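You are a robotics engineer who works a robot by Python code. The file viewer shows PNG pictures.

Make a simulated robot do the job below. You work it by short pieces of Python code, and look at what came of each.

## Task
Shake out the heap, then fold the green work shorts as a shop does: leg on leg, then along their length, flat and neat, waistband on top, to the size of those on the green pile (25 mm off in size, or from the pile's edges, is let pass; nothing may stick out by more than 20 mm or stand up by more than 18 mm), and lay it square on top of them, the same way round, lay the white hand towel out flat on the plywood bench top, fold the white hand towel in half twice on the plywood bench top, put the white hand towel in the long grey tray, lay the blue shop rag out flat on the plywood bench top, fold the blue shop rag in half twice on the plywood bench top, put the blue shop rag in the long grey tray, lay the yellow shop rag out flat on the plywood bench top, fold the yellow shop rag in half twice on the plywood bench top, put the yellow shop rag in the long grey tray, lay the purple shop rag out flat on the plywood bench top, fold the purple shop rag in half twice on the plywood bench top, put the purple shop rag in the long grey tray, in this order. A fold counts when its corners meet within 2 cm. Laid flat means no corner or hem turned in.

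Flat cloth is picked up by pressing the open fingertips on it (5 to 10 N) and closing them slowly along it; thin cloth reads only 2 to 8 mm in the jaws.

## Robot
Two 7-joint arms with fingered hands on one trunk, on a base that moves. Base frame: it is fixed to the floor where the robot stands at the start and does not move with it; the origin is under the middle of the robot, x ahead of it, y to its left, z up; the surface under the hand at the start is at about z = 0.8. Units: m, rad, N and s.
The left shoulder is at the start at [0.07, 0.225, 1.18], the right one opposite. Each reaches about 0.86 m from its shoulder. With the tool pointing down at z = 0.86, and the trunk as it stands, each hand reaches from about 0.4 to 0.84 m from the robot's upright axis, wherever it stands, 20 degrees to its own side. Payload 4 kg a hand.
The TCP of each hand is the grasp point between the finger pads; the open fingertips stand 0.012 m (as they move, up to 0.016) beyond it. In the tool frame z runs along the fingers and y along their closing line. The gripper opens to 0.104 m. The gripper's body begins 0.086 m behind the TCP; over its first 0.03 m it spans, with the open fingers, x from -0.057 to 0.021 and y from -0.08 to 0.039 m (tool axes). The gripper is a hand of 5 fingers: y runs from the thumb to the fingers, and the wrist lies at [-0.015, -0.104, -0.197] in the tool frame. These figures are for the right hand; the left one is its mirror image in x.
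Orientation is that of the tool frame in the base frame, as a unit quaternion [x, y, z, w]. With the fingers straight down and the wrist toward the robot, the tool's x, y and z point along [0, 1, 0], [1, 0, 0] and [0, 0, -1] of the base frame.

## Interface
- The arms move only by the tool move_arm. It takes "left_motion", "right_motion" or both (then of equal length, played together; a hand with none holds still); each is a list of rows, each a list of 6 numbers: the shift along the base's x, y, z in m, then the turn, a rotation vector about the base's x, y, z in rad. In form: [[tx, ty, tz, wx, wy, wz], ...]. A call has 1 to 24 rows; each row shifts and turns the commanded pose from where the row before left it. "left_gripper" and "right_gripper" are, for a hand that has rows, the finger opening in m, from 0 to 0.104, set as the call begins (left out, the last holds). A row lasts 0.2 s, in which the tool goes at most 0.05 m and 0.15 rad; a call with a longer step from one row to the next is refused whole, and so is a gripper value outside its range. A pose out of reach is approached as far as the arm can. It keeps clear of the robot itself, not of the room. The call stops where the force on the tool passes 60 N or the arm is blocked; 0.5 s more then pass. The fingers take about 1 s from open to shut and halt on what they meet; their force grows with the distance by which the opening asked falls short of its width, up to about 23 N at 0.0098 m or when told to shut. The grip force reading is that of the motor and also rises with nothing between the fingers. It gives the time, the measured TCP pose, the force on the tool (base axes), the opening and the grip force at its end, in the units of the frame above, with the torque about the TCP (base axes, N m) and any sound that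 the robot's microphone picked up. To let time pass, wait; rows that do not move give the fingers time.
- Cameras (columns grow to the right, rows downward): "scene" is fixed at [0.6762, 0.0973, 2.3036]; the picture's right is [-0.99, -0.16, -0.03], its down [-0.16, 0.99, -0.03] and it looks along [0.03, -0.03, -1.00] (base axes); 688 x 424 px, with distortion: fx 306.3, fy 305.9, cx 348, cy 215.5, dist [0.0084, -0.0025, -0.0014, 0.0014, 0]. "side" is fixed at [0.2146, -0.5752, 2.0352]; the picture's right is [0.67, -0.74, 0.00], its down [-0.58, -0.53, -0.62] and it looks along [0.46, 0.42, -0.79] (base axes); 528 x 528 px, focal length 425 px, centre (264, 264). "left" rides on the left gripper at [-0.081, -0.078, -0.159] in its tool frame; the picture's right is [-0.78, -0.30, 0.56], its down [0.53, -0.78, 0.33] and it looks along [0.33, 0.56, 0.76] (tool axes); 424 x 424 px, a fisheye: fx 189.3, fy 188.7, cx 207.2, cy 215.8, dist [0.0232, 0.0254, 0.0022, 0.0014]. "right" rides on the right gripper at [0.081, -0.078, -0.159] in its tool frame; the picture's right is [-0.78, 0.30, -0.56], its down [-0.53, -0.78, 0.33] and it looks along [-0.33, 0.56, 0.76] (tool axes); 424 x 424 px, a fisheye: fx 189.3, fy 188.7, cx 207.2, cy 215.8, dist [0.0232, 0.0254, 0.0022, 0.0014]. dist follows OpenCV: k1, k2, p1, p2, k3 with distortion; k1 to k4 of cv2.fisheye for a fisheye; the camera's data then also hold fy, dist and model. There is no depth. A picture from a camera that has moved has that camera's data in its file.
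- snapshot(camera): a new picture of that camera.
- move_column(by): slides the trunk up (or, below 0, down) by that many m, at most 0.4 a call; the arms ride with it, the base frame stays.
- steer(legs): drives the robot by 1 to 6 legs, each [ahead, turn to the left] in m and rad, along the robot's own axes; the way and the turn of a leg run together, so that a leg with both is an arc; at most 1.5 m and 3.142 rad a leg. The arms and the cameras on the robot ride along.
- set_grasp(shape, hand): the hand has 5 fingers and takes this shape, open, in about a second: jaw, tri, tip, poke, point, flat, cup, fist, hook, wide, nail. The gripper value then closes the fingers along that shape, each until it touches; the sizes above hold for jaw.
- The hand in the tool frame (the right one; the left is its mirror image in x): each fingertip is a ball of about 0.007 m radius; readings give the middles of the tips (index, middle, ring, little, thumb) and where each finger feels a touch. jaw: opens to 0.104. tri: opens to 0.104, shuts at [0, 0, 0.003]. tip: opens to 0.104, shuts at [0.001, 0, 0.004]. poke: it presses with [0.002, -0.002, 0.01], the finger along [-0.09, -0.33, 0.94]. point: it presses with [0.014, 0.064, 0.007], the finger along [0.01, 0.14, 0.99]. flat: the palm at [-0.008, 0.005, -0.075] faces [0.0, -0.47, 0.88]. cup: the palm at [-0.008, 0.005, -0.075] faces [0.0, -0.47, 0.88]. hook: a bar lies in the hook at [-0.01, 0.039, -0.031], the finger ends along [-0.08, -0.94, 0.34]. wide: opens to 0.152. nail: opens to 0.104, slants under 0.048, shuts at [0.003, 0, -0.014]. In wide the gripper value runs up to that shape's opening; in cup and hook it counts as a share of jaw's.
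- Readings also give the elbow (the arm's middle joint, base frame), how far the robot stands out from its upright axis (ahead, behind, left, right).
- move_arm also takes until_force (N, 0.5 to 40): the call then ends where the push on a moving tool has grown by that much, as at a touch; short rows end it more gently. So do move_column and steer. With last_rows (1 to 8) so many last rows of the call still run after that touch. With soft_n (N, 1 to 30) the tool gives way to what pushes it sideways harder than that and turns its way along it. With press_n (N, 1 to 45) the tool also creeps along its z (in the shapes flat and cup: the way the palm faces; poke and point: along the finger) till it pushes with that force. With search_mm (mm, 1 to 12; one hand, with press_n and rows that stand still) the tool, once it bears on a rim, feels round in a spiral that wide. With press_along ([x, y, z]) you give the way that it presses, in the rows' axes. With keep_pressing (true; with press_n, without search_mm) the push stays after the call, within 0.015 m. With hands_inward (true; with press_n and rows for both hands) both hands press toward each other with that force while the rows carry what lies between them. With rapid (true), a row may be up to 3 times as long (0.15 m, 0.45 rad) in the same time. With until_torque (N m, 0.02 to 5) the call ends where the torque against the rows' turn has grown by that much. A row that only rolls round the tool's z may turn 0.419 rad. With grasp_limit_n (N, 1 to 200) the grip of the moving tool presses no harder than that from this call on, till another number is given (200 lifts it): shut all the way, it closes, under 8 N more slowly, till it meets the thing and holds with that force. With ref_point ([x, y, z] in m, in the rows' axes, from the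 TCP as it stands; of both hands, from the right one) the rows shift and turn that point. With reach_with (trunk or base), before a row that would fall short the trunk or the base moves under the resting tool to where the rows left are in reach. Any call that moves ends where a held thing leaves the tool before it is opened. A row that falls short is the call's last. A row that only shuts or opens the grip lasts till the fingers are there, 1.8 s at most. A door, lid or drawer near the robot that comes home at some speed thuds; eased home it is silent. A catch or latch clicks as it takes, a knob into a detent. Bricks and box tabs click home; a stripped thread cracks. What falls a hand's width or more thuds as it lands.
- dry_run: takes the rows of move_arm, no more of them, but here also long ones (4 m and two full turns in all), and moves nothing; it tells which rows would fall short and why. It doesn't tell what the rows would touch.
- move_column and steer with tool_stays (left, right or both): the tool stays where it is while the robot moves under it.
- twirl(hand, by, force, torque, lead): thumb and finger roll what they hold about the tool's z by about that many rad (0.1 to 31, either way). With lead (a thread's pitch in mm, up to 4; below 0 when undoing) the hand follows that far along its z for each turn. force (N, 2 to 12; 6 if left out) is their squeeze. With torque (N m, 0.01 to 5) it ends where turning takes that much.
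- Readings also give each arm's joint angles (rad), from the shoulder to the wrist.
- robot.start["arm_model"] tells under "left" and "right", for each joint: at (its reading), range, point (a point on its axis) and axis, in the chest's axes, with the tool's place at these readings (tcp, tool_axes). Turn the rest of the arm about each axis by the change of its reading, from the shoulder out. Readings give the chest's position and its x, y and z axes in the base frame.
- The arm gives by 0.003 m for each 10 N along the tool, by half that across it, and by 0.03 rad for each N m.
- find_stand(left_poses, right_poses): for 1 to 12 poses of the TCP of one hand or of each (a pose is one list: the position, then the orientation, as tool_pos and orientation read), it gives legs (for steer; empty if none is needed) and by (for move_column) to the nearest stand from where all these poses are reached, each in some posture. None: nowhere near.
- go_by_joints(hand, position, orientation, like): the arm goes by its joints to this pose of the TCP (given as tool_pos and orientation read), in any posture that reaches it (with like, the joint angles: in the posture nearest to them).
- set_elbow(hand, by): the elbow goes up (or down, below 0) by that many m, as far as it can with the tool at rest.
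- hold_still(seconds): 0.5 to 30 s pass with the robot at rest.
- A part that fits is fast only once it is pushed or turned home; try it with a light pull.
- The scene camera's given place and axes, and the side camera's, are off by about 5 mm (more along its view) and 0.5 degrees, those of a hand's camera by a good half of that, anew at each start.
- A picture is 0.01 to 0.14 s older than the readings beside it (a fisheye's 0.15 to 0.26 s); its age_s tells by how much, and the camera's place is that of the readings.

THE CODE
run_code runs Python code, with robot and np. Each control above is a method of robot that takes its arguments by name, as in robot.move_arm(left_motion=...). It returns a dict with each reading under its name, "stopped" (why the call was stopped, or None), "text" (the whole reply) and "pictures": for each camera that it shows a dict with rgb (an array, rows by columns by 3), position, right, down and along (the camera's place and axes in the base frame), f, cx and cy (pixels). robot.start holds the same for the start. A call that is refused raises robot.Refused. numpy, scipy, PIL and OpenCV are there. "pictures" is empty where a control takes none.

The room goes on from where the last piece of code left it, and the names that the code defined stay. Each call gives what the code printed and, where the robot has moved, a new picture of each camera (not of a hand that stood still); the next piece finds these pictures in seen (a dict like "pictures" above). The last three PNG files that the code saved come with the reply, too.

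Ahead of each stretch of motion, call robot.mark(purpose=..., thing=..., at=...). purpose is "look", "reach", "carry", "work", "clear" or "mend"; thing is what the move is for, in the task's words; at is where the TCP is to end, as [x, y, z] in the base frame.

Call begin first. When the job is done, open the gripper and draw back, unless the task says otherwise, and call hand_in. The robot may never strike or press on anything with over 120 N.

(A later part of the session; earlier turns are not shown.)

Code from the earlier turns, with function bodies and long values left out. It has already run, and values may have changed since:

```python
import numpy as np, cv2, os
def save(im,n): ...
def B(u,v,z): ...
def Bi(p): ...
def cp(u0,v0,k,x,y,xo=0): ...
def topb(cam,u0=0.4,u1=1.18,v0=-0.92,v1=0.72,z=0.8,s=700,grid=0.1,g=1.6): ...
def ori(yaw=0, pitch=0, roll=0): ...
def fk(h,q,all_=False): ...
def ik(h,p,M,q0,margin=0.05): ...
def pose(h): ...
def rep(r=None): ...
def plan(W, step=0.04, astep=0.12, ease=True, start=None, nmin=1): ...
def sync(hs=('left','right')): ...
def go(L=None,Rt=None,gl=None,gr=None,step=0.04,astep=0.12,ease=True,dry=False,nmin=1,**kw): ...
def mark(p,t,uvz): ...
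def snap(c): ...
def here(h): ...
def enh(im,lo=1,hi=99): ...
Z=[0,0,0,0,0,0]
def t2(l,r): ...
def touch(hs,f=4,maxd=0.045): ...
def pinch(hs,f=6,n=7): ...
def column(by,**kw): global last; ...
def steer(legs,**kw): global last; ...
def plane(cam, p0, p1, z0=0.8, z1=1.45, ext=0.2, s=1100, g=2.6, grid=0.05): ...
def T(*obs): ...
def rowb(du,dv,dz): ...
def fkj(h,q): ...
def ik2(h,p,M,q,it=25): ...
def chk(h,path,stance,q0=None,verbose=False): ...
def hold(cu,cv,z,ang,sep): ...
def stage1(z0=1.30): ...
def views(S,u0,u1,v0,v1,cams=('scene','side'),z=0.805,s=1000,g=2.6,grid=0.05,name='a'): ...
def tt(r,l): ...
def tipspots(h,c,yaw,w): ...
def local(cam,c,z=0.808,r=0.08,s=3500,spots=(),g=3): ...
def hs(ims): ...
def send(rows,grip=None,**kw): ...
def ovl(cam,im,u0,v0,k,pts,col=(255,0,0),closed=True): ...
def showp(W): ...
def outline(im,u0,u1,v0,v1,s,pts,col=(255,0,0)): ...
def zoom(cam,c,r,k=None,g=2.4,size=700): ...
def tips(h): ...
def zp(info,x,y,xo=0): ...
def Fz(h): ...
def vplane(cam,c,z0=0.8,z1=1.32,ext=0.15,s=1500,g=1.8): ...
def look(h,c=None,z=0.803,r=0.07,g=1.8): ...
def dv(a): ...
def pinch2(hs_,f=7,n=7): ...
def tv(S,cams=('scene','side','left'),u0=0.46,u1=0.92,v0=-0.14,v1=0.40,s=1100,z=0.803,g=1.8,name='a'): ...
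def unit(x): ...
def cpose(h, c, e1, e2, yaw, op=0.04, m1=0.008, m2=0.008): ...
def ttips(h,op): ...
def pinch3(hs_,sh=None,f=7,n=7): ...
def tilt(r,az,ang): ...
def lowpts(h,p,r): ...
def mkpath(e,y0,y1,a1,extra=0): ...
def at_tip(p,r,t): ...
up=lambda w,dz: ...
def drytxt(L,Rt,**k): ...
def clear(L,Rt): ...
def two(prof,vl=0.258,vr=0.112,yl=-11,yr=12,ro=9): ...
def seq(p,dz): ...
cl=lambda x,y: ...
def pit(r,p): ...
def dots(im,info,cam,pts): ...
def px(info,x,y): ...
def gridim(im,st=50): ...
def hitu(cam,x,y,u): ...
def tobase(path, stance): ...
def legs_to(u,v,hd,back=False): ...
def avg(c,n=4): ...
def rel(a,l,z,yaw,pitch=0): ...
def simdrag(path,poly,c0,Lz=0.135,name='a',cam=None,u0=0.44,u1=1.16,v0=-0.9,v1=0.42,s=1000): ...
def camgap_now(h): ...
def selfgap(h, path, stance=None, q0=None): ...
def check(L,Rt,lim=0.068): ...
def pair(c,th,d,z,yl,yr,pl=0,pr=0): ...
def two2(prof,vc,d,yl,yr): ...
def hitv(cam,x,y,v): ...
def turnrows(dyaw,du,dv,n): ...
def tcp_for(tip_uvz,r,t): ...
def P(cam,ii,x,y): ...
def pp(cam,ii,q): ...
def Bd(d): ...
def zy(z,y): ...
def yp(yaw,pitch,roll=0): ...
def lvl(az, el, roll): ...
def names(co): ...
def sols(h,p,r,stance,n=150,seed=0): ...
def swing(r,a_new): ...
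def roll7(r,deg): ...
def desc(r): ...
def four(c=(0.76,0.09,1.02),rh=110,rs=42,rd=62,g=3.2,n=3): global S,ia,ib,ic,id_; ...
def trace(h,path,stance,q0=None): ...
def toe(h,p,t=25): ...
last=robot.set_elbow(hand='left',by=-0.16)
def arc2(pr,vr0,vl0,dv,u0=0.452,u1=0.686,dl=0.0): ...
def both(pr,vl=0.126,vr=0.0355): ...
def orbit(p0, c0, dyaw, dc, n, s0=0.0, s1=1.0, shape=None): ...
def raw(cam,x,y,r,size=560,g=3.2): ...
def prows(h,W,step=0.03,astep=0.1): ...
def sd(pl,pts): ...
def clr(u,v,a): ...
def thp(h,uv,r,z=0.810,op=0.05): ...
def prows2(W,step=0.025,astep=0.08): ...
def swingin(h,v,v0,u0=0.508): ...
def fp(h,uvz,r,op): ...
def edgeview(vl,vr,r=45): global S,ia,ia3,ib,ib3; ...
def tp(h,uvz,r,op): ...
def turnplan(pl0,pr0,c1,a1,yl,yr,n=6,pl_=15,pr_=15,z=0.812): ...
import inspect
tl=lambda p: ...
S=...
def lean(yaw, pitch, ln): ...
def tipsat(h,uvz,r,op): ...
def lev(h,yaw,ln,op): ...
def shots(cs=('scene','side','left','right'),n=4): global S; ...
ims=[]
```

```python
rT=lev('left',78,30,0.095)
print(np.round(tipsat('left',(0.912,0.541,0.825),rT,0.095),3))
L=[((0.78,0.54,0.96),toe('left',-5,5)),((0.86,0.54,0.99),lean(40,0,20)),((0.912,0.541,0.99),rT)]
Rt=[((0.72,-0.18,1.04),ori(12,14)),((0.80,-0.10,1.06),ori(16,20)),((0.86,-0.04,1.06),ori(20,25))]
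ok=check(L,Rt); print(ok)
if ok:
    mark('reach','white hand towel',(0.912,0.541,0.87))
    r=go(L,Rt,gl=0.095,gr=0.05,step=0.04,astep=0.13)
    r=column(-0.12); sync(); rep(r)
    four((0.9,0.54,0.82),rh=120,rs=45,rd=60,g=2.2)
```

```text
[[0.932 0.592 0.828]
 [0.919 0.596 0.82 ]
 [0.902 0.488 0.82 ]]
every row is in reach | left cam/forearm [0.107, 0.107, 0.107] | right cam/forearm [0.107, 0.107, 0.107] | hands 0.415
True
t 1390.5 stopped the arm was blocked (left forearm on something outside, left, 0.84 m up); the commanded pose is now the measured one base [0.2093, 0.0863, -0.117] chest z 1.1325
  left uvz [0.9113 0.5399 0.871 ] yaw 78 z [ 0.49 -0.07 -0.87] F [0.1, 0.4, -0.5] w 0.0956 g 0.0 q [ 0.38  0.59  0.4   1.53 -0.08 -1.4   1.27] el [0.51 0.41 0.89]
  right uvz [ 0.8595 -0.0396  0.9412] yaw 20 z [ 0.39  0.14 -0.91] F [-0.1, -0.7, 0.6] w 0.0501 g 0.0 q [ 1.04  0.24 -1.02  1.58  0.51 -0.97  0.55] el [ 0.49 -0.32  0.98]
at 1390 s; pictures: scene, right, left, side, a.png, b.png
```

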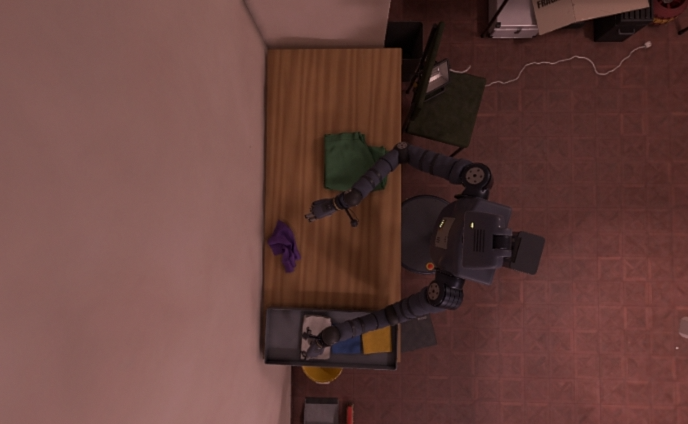

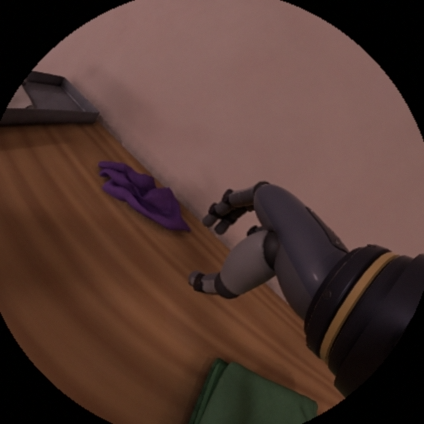

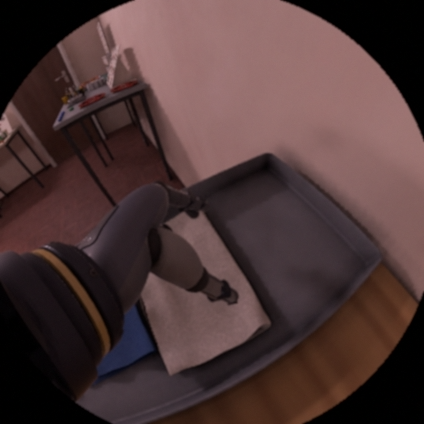

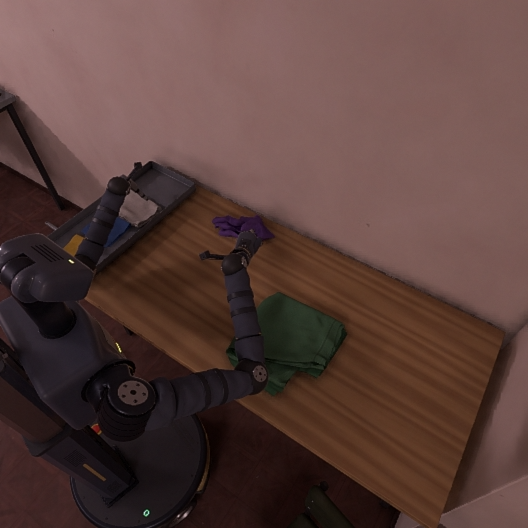

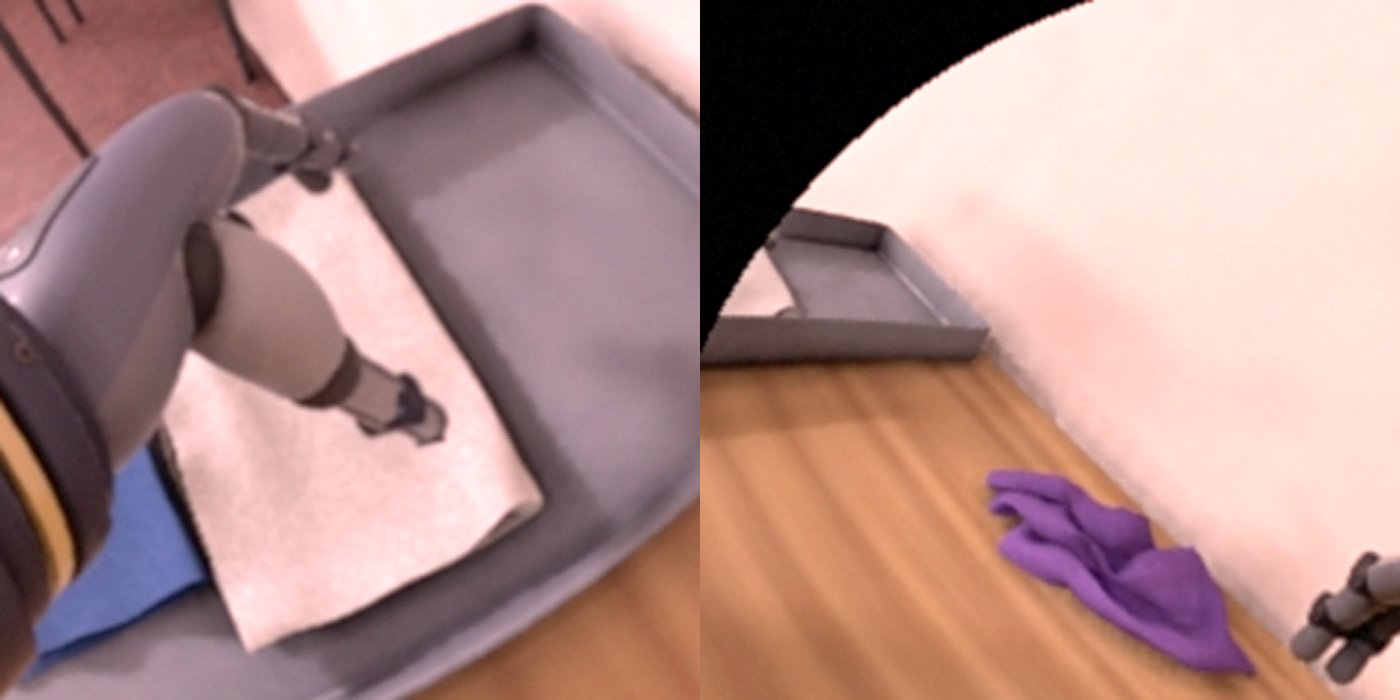

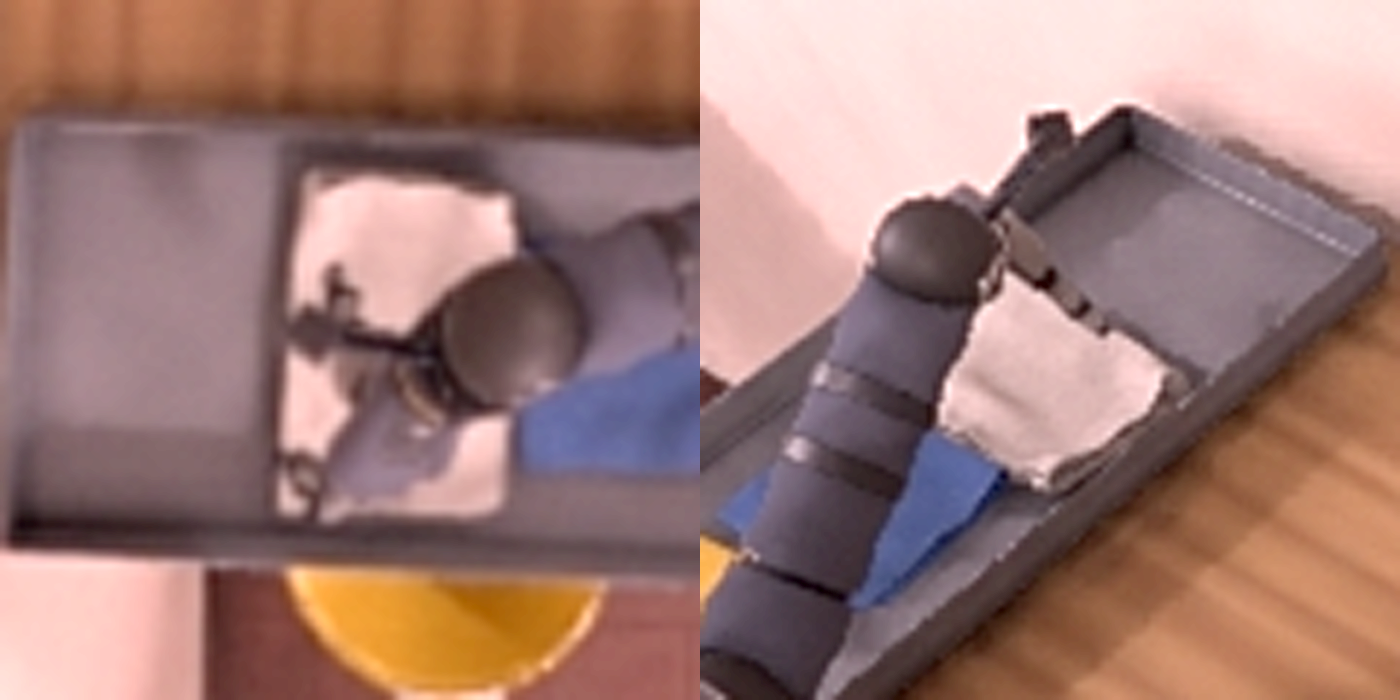

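```python
print([l for l in last['text'].split('\n') if 'stop' in l or 'sound' in l or 'heard' in l])
mark('mend','long grey tray',(0.911,0.54,0.871))
r=robot.set_elbow(hand='left',by=0.14); last=r; sync(); rep(r)
print([l for l in r['text'].split('\n') if 'stop' in l or 'elbow' in l])
shots()
tv(S,('scene','side'),0.46,1.14,0.38,0.72,s=1500,z=0.812,g=2.4,name='a')
```

```text
['stops so far: 7, the hardest at 118 N', 'stopped: the arm was blocked (left forearm on something outside, left, 0.84 m up); the commanded pose is now the measured one']
t 1392.2 stopped None base [0.2093, 0.0863, -0.117] chest z 1.1328
  left uvz [0.9125 0.5403 0.8715] yaw 78 z [ 0.49 -0.06 -0.87] F [-0.3, 0.6, 0.0] w 0.0956 g 0.1 q [ 0.34  1.23 -0.31  1.53  0.47 -1.27  1.96] el [0.48 0.53 1.03]
  right uvz [ 0.8605 -0.0379  0.9411] yaw 20 z [ 0.39  0.14 -0.91] F [0.9, 0.3, -0.9] w 0.0501 g 0.0 q [ 1.04  0.24 -1.02  1.58  0.51 -0.97  0.55] el [ 0.49 -0.32  0.98]
['left_elbow: [0.3967, 0.6009, 1.0297]', 'right_elbow: [0.5281, -0.2413, 0.9785]', 'stops so far: 7, the hardest at 118 N']
at 1392 s; pictures: scene, side, a.png
```

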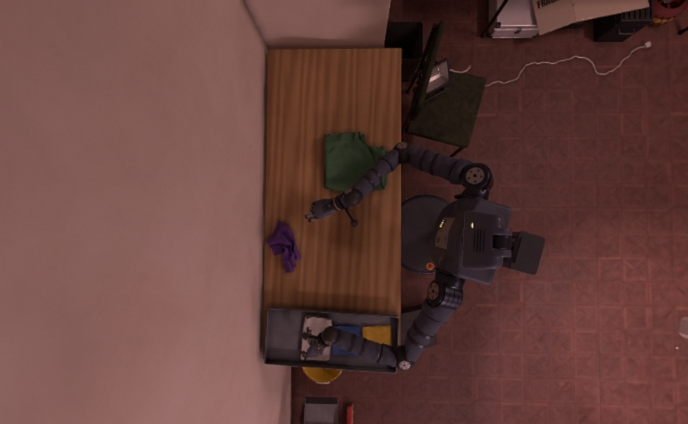

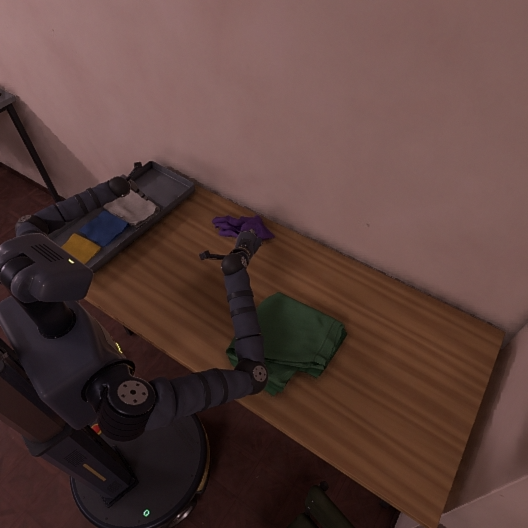

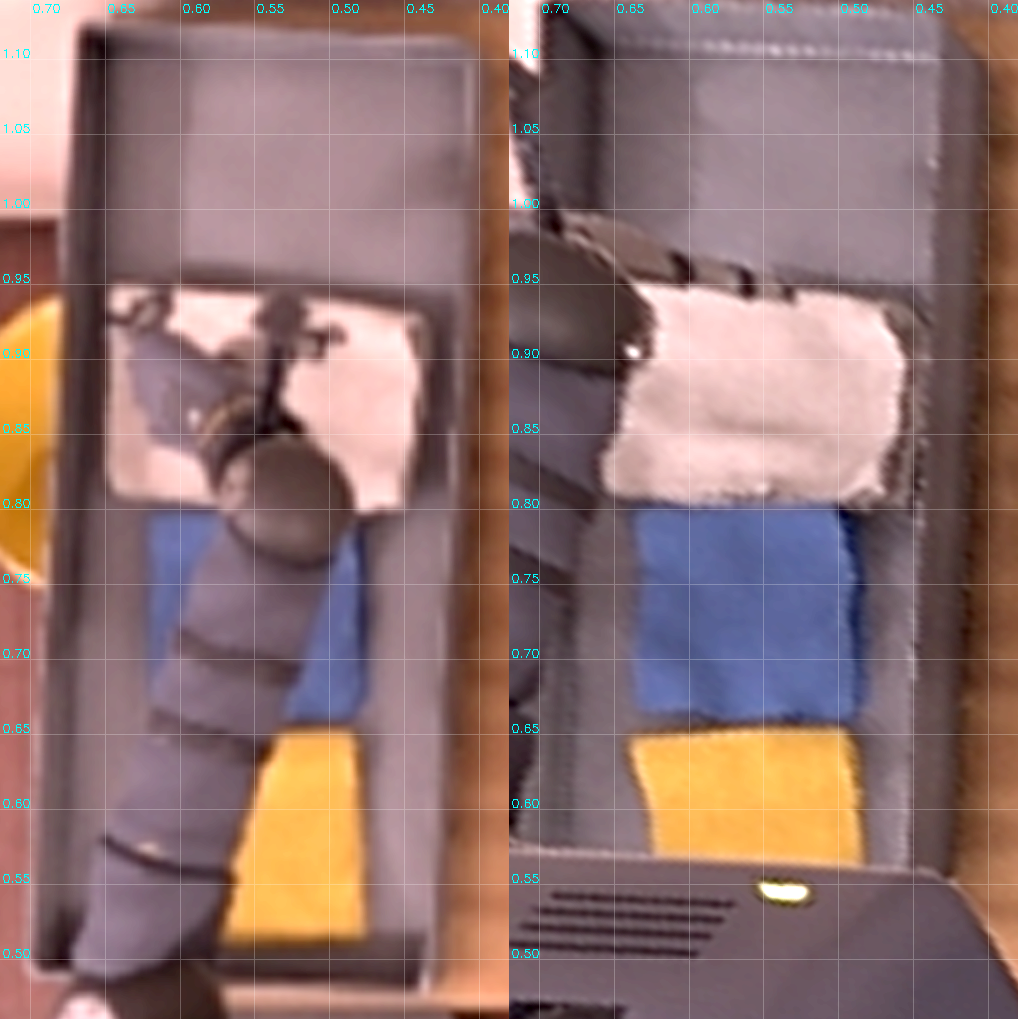

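```python
S0=robot.start['pictures']
tv({'a':S0['scene'],'b':S['scene']},('a','b'),0.44,1.16,0.34,0.76,s=1300,z=0.84,g=2.6,name='a')
```

```text
at 1392 s; pictures: a.png
```

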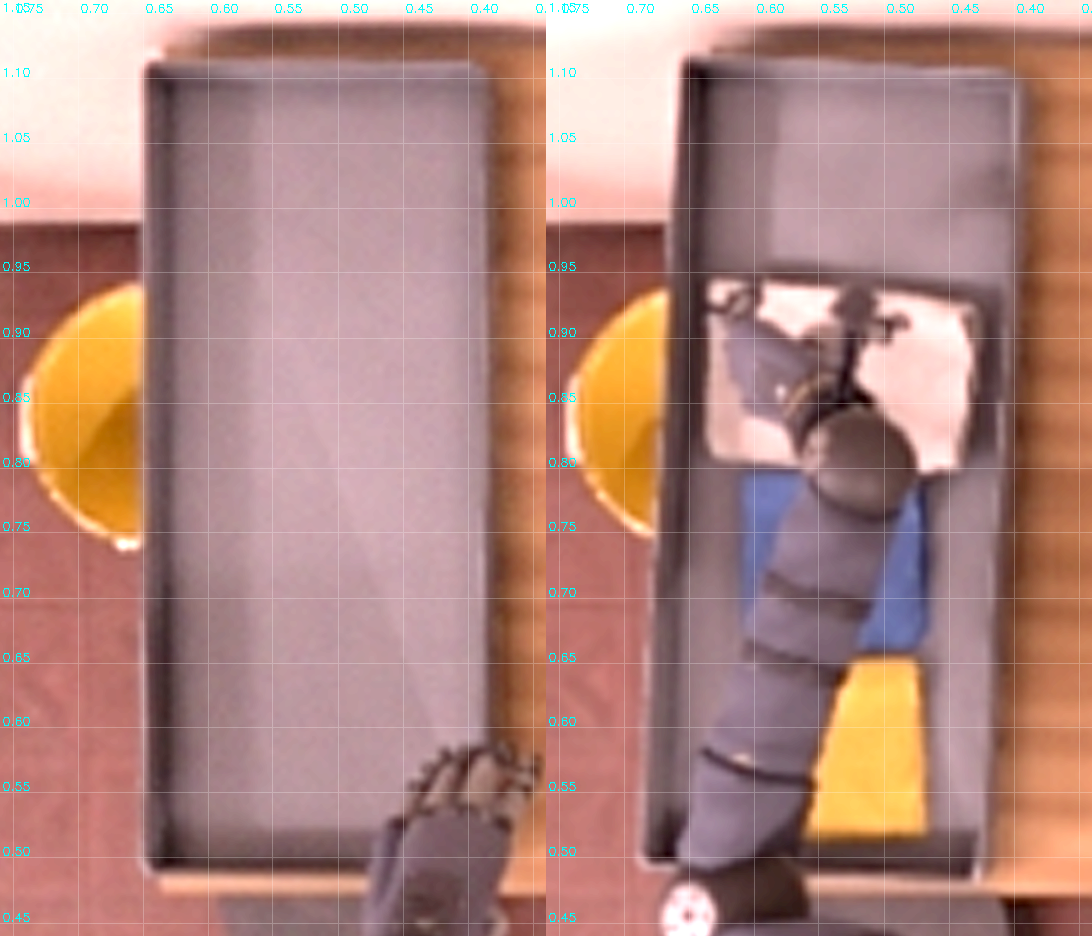

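```python
mark('reach','white hand towel',(0.912,0.547,0.826))
r=go([((0.912,0.547,0.836),rT)],None,step=0.02)
r=send({'left':[Z]*6},press_n=2.5,press_along=[0,0,-1]); rep(r)
print(np.round(tips('left'),4)); print([l for l in r['text'].split('\n') if 'touch' in l])
four((0.92,0.54,0.82),rh=130,rs=45,rd=60,g=2.2)
```

```text
t 1394.5 stopped None base [0.2093, 0.0863, -0.117] chest z 1.1327
  left uvz [0.9117 0.5463 0.8296] yaw 78 z [ 0.49 -0.07 -0.87] F [0.5, -0.6, 0.3] w 0.0956 g 0.1 q [ 0.28  1.19 -0.32  1.47  0.41 -1.18  1.99] el [0.48 0.53 1.01]
  right uvz [ 0.8605 -0.0381  0.941 ] yaw 20 z [ 0.39  0.14 -0.91] F [-0.7, -0.2, 0.7] w 0.0501 g 0.0 q [ 1.04  0.24 -1.02  1.58  0.51 -0.97  0.55] el [ 0.49 -0.32  0.98]
[[0.9319 0.597  0.8326]
 [0.9177 0.6009 0.8246]
 [0.8618 0.5485 0.8661]
 [0.8502 0.5499 0.8662]
 [0.902  0.4912 0.8249]]
[]
at 1395 s; pictures: scene, left, side, a.png, b.png
```

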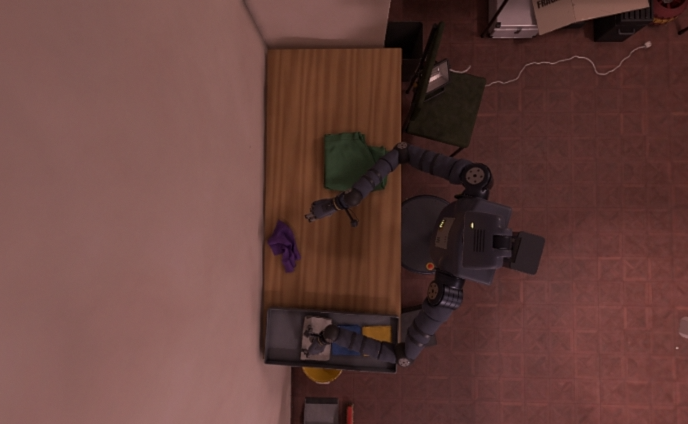

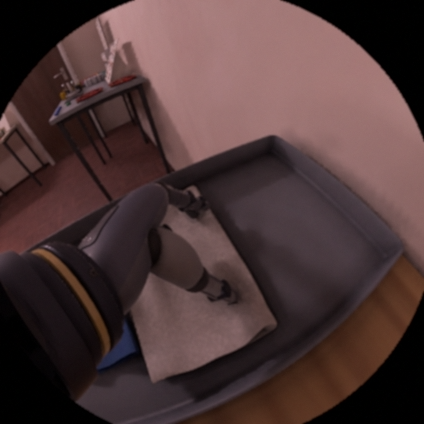

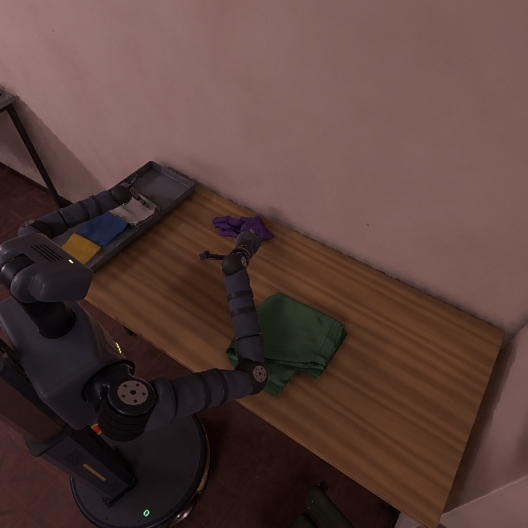

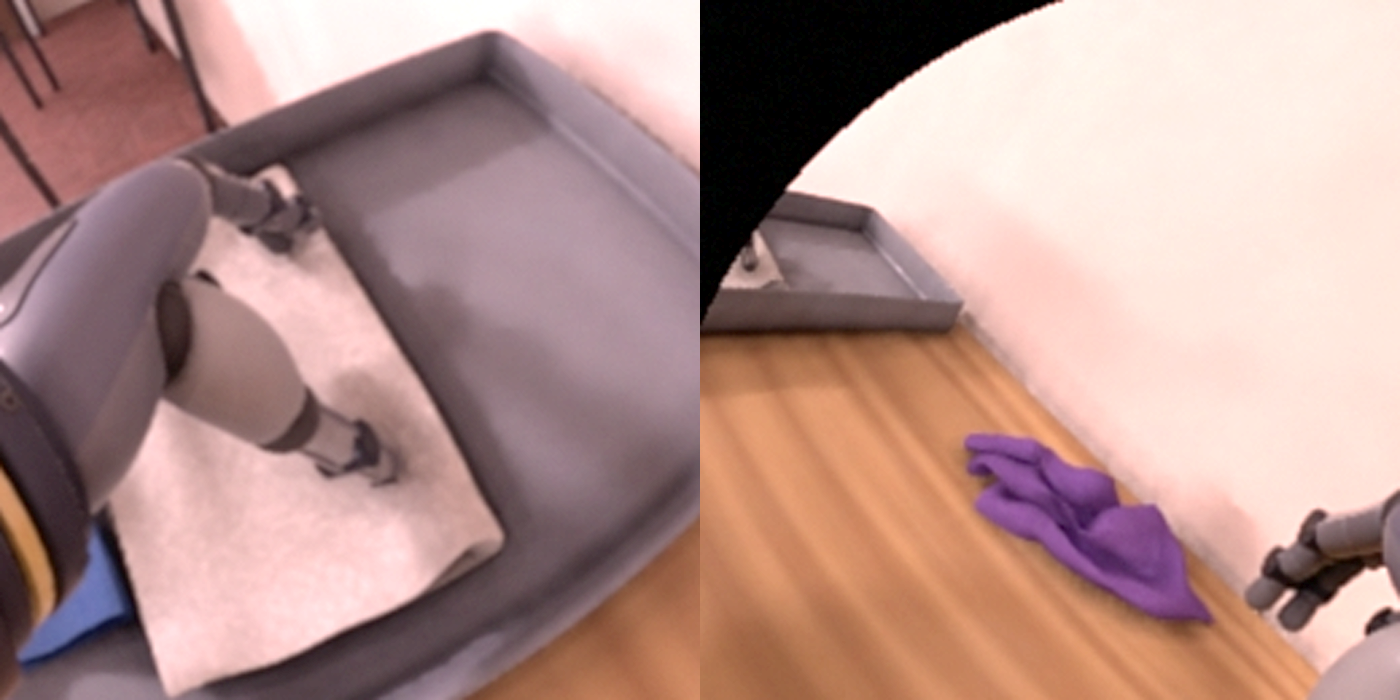

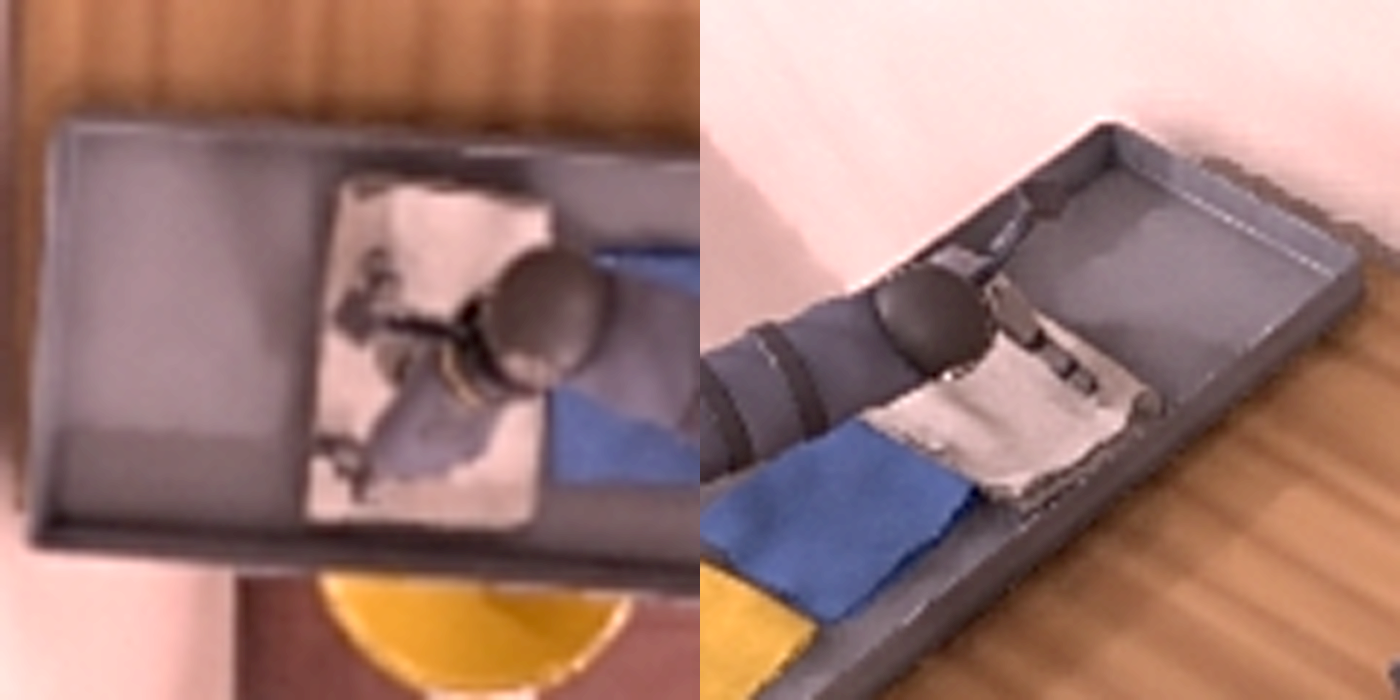

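```python
mark('work','white hand towel',(1.054,0.535,0.822))
r=send({'left':[Z]*8+[rowb(0.008,-0.0007,0)]+[rowb(0.013,-0.0011,0)]*4},press_n=2.5,press_along=[0,0,-1]); rep(r)
print(np.round(tips('left')[[0,1,4]],4))
four((0.95,0.54,0.82),rh=130,rs=45,rd=60,g=2.2)
```

```text
t 1397.6 stopped None base [0.2093, 0.0863, -0.117] chest z 1.1327
  left uvz [0.9707 0.5426 0.8206] yaw 78 z [ 0.49 -0.06 -0.87] F [-0.4, -0.7, 3.0] w 0.0957 g 0.1 q [ 0.57  0.99 -0.41  1.17  0.3  -1.14  1.82] el [0.53 0.48 0.98]
  right uvz [ 0.8599 -0.04    0.9403] yaw 20 z [ 0.39  0.14 -0.91] F [0.4, 0.0, 0.1] w 0.0501 g 0.1 q [ 1.04  0.24 -1.02  1.58  0.51 -0.97  0.55] el [ 0.49 -0.32  0.98]
[[0.9909 0.5934 0.8238]
 [0.9769 0.5986 0.816 ]
 [0.9611 0.4876 0.8157]]
at 1398 s; pictures: scene, left, side, a.png, b.png
```

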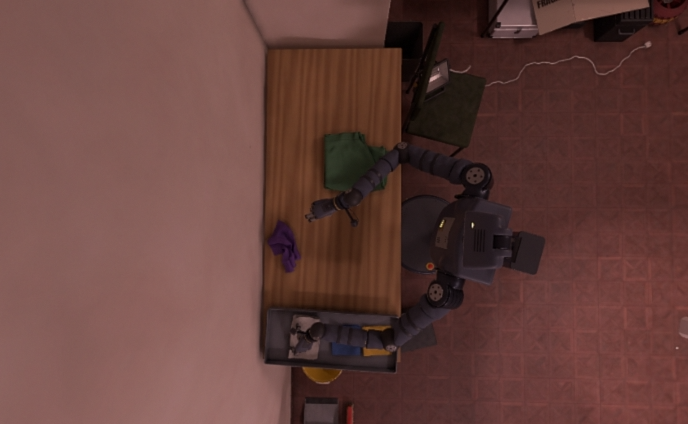

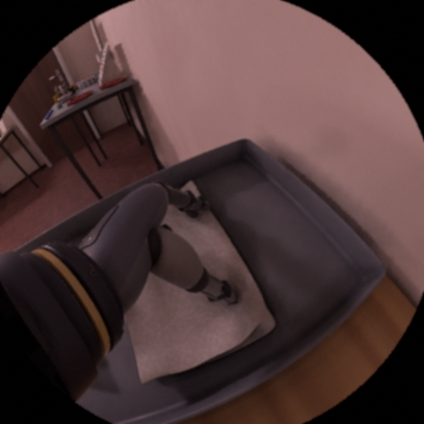

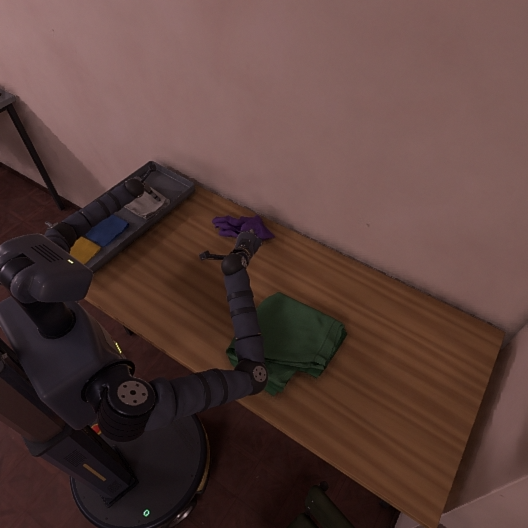

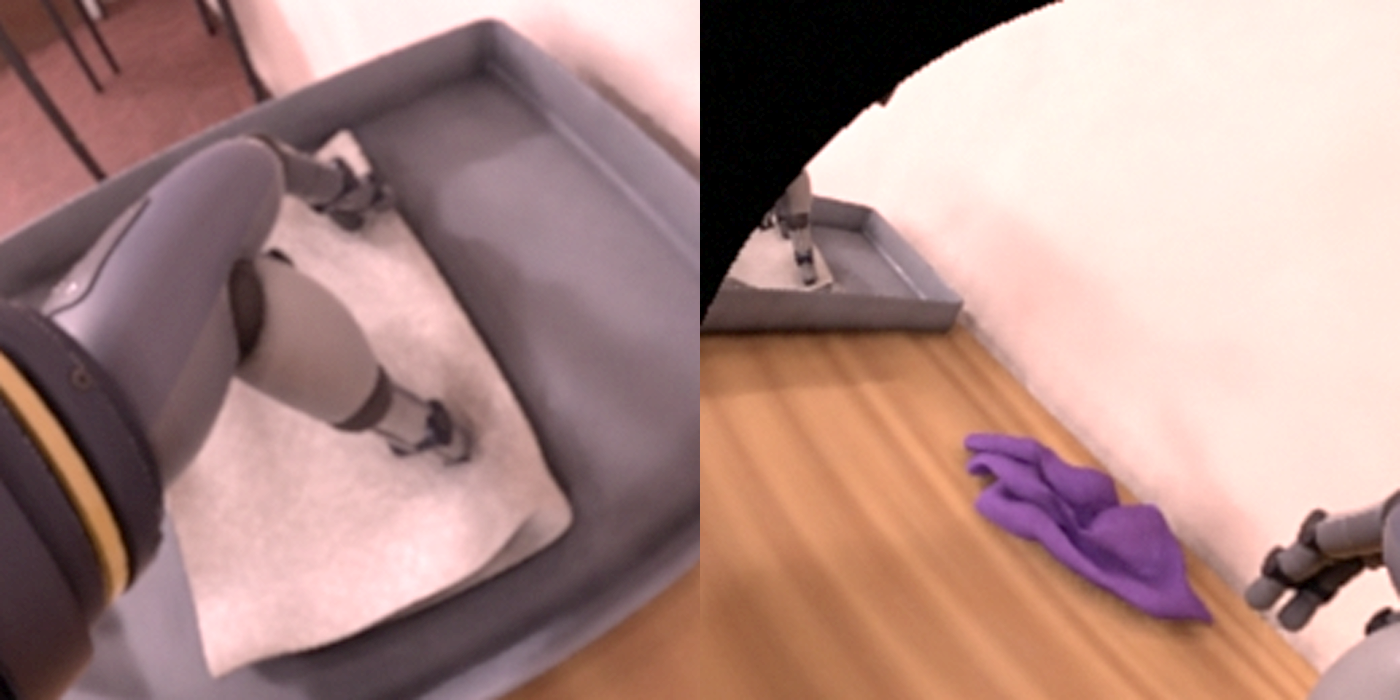

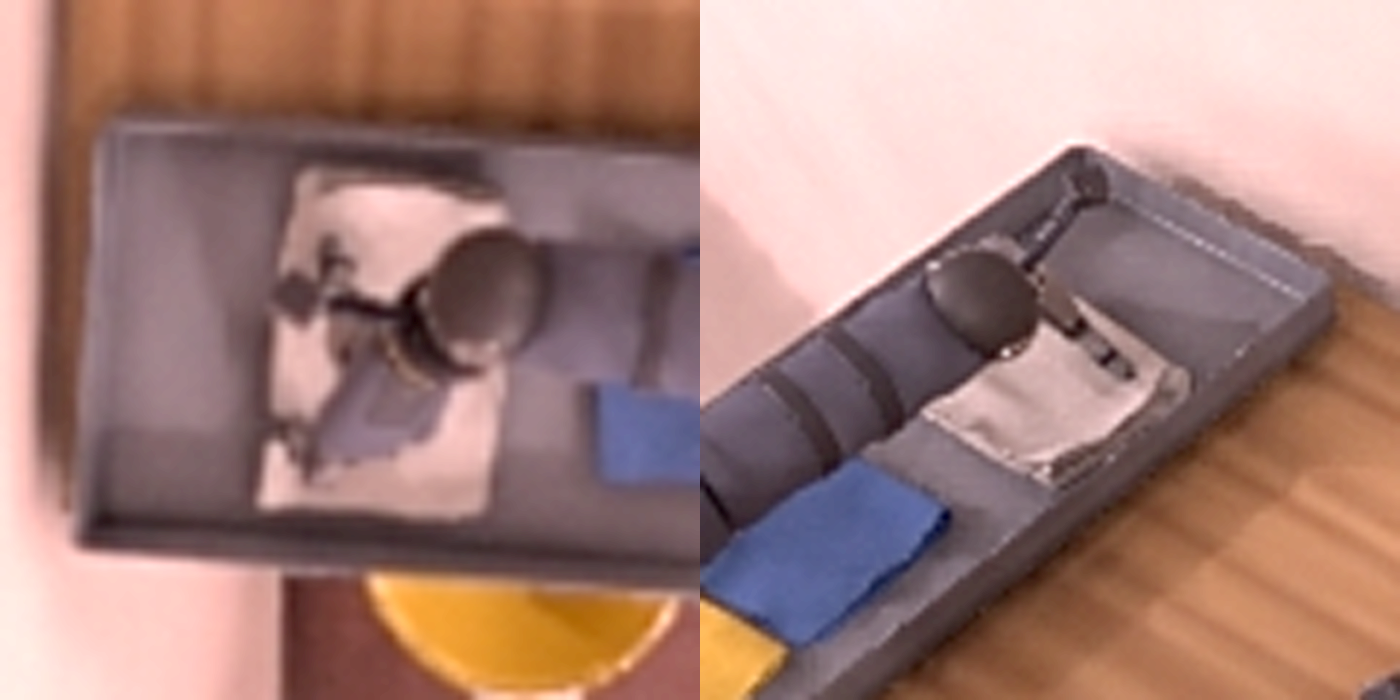

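```python
rows=[rowb(0.0137,-0.001,0)]*5+[rowb(0.011,-0.001,0)]
d=robot.dry_run(left_motion=[list(map(float,x)) for x in rows]); print(d['text'][:300])
if 'every row is in reach' in d['text']:
    r=send({'left':rows},press_n=2.2,press_along=[0,0,-1]); rep(r)
    shots(('scene','side','left'))
    tv(S,('scene','left'),0.75,1.14,0.38,0.70,s=2000,z=0.812,g=2.4,name='a')
```

```text
every row is in reach
left fingertips at the last pose, as now bent (base frame): [[0.971, 0.74, 0.822], [0.956, 0.742, 0.813], [0.909, 0.681, 0.855], [0.896, 0.681, 0.855], [0.956, 0.632, 0.814]]
t 1399.4 stopped None base [0.2093, 0.0863, -0.117] chest z 1.1326
  left uvz [1.0496 0.5357 0.8198] yaw 78 z [ 0.49 -0.06 -0.87] F [-0.8, 0.2, 2.2] w 0.0936 g 0.1 q [ 0.98  0.73 -0.5   0.57  0.17 -0.92  1.64] el [0.61 0.4  1.01]
  right uvz [ 0.8601 -0.0401  0.9402] yaw 20 z [ 0.39  0.14 -0.91] F [0.2, 0.1, -0.3] w 0.0501 g 0.0 q [ 1.04  0.24 -1.02  1.58  0.51 -0.97  0.55] el [ 0.49 -0.32  0.98]
at 1399 s; pictures: scene, left, side, a.png
```

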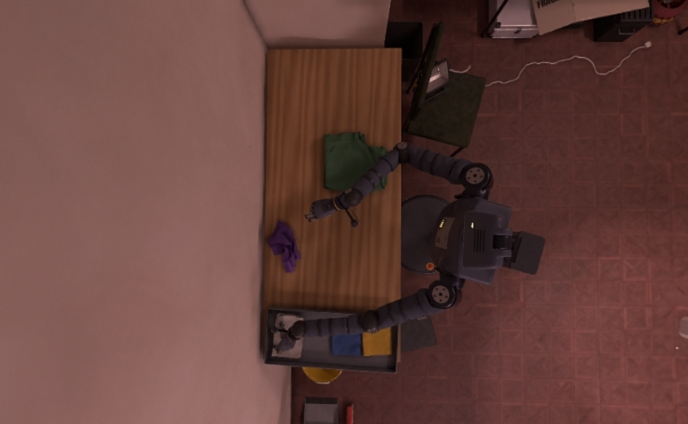

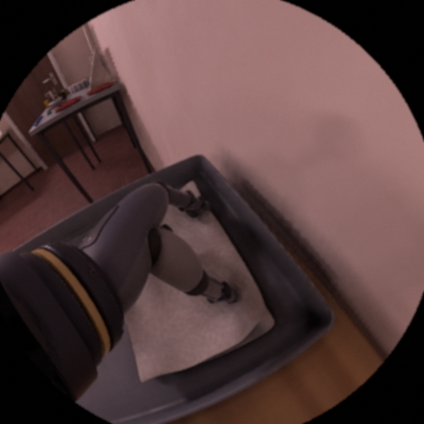

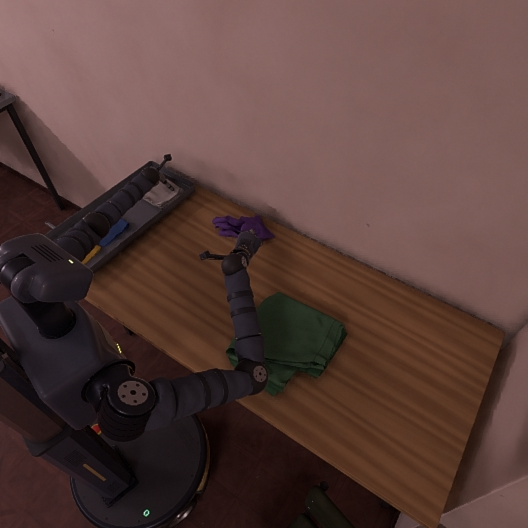

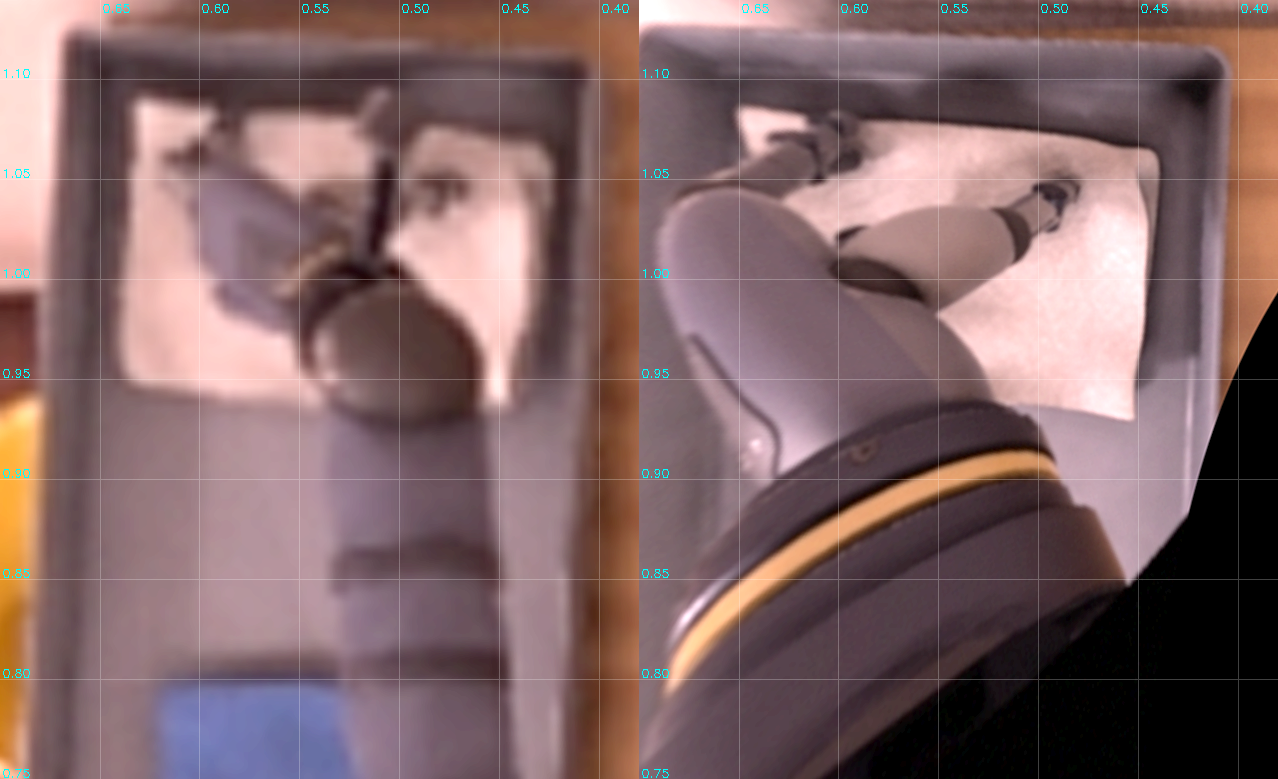

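```python
rows=[np.r_[rowb(0.0035,0,0)[:3],0,0,0.02]]*2
r=send({'left':rows},press_n=2.2,press_along=[0,0,-1]); rep(r)
mark('clear','white hand towel',(1.056,0.536,0.93))
r=column(0.11); sync(); rep(r)
shots(('scene','side','left'))
tv(S,('scene','left'),0.62,1.14,0.38,0.70,s=1800,z=0.812,g=2.4,name='a')
```

```text
t 1400.4 stopped None base [0.2093, 0.0863, -0.117] chest z 1.1327
  left uvz [1.0579 0.536  0.8198] yaw 80 z [ 0.49 -0.05 -0.87] F [-1.1, -0.1, 3.2] w 0.0951 g 0.1 q [ 1.07  0.68 -0.52  0.42  0.12 -0.88  1.66] el [0.63 0.38 1.02]
  right uvz [ 0.86   -0.0402  0.9403] yaw 20 z [ 0.39  0.14 -0.91] F [1.0, 0.1, 0.5] w 0.0501 g 0.0 q [ 1.04  0.24 -1.02  1.58  0.51 -0.97  0.55] el [ 0.49 -0.32  0.98]
t 1402.3 stopped None base [0.2093, 0.0863, -0.117] chest z 1.241
  left uvz [1.0586 0.5365 0.9277] yaw 80 z [ 0.49 -0.05 -0.87] F [-0.5, -1.1, -0.3] w 0.0962 g 0.0 q [ 1.07  0.68 -0.53  0.44  0.14 -0.89  1.67] el [0.63 0.38 1.13]
  right uvz [ 0.8611 -0.0383  1.05  ] yaw 20 z [ 0.39  0.14 -0.91] F [-0.1, 0.0, 0.0] w 0.0501 g 0.1 q [ 1.04  0.24 -1.02  1.58  0.51 -0.97  0.55] el [ 0.49 -0.31  1.09]
at 1402 s; pictures: scene, right, left, side, a.png
```

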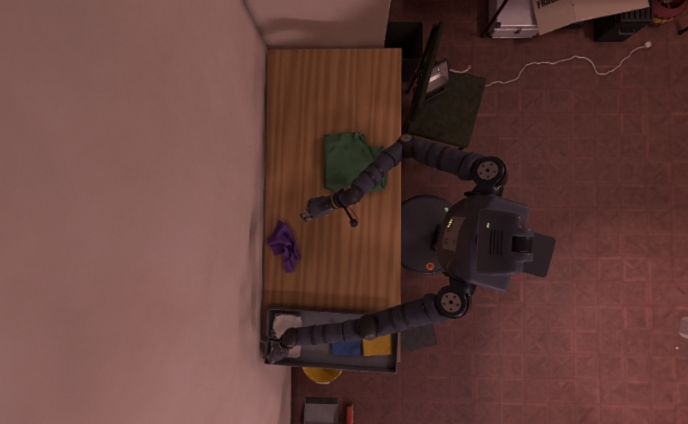

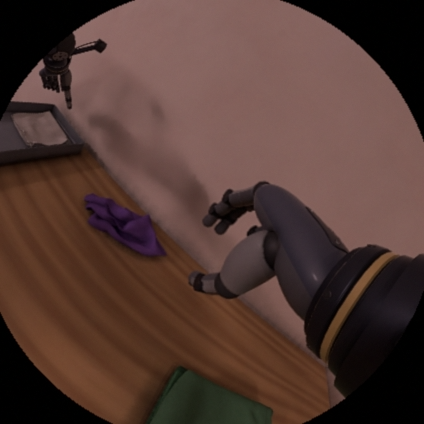

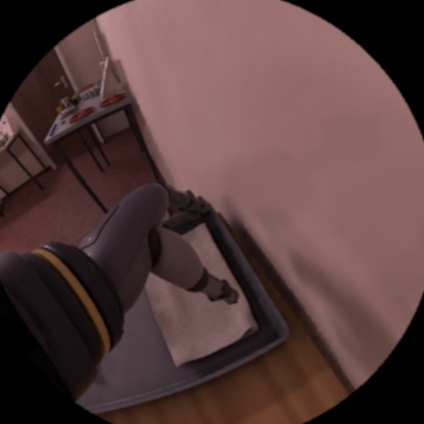

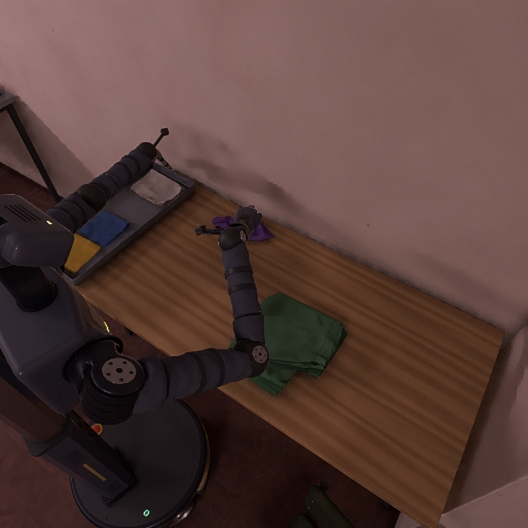

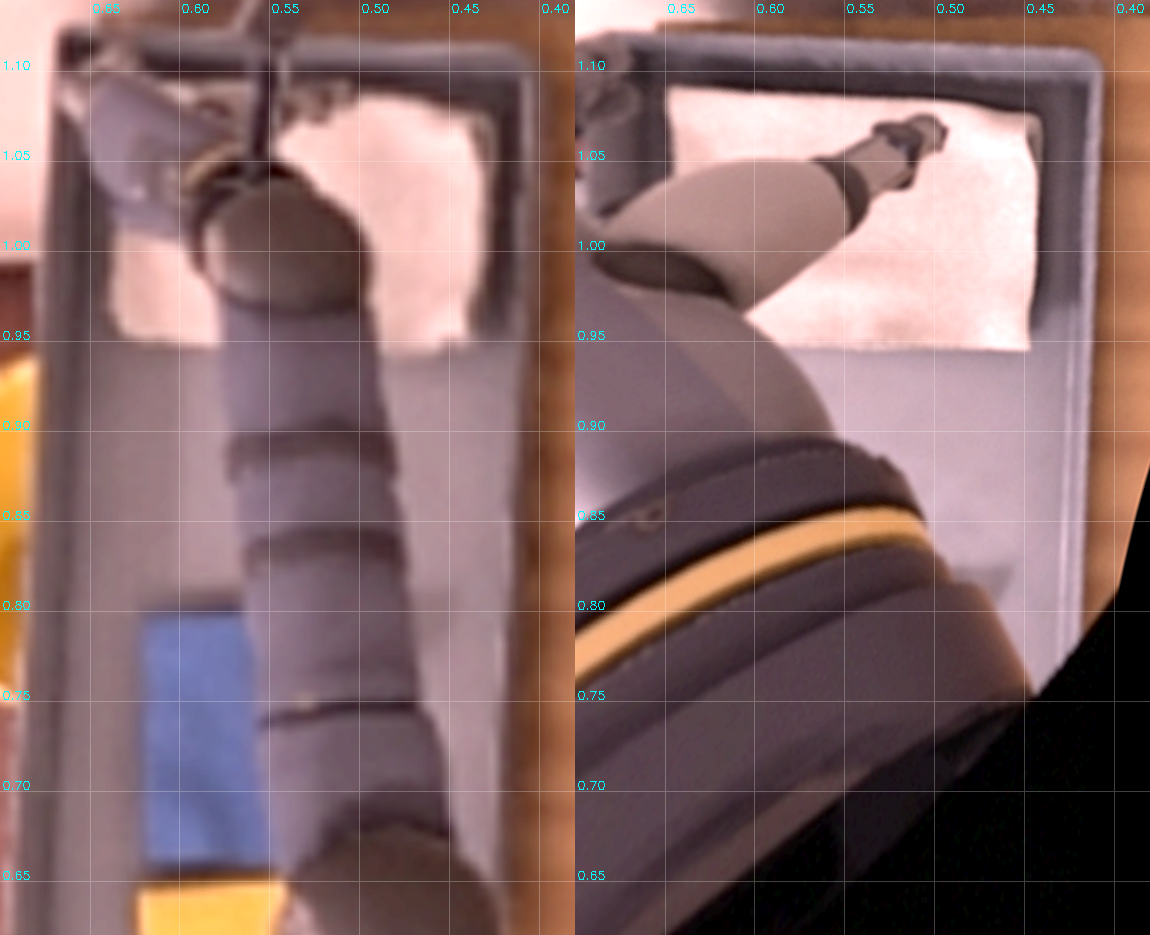

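```python
rB=lev('left',80,24,0.056)
print(np.round(tipsat('left',(0.768,0.553,0.822),rB,0.056),3))
mark('reach','blue shop rag',(0.768,0.553,0.822))
L=[((0.9,0.545,0.915),rT),((0.785,0.552,0.89),rB),((0.768,0.553,0.862),rB)]
if check(L,None):
    r=go(L,None,gl=0.056,step=0.04); rep(r)
    four((0.77,0.55,0.82),rh=130,rs=45,rd=60,g=2.4)
```

```text
[[0.783 0.586 0.824]
 [0.768 0.589 0.817]
 [0.763 0.518 0.817]]
every row is in reach | left cam/forearm [0.107, 0.107, 0.107] | hands 0.414
t 1404.5 stopped None base [0.2093, 0.0863, -0.117] chest z 1.2381
  left uvz [0.7677 0.5519 0.8638] yaw 81 z [ 0.41 -0.01 -0.91] F [0.3, 0.4, -0.3] w 0.0558 g 0.0 q [-0.35  1.61 -0.38  1.83  0.43 -1.08  2.7 ] el [0.45 0.57 1.24]
  right uvz [ 0.8602 -0.0381  1.0509] yaw 20 z [ 0.39  0.14 -0.91] F [0.4, 0.4, 0.8] w 0.0501 g 0.1 q [ 1.04  0.24 -1.02  1.58  0.51 -0.98  0.55] el [ 0.49 -0.32  1.09]
at 1404 s; pictures: scene, left, side, a.png, b.png
```

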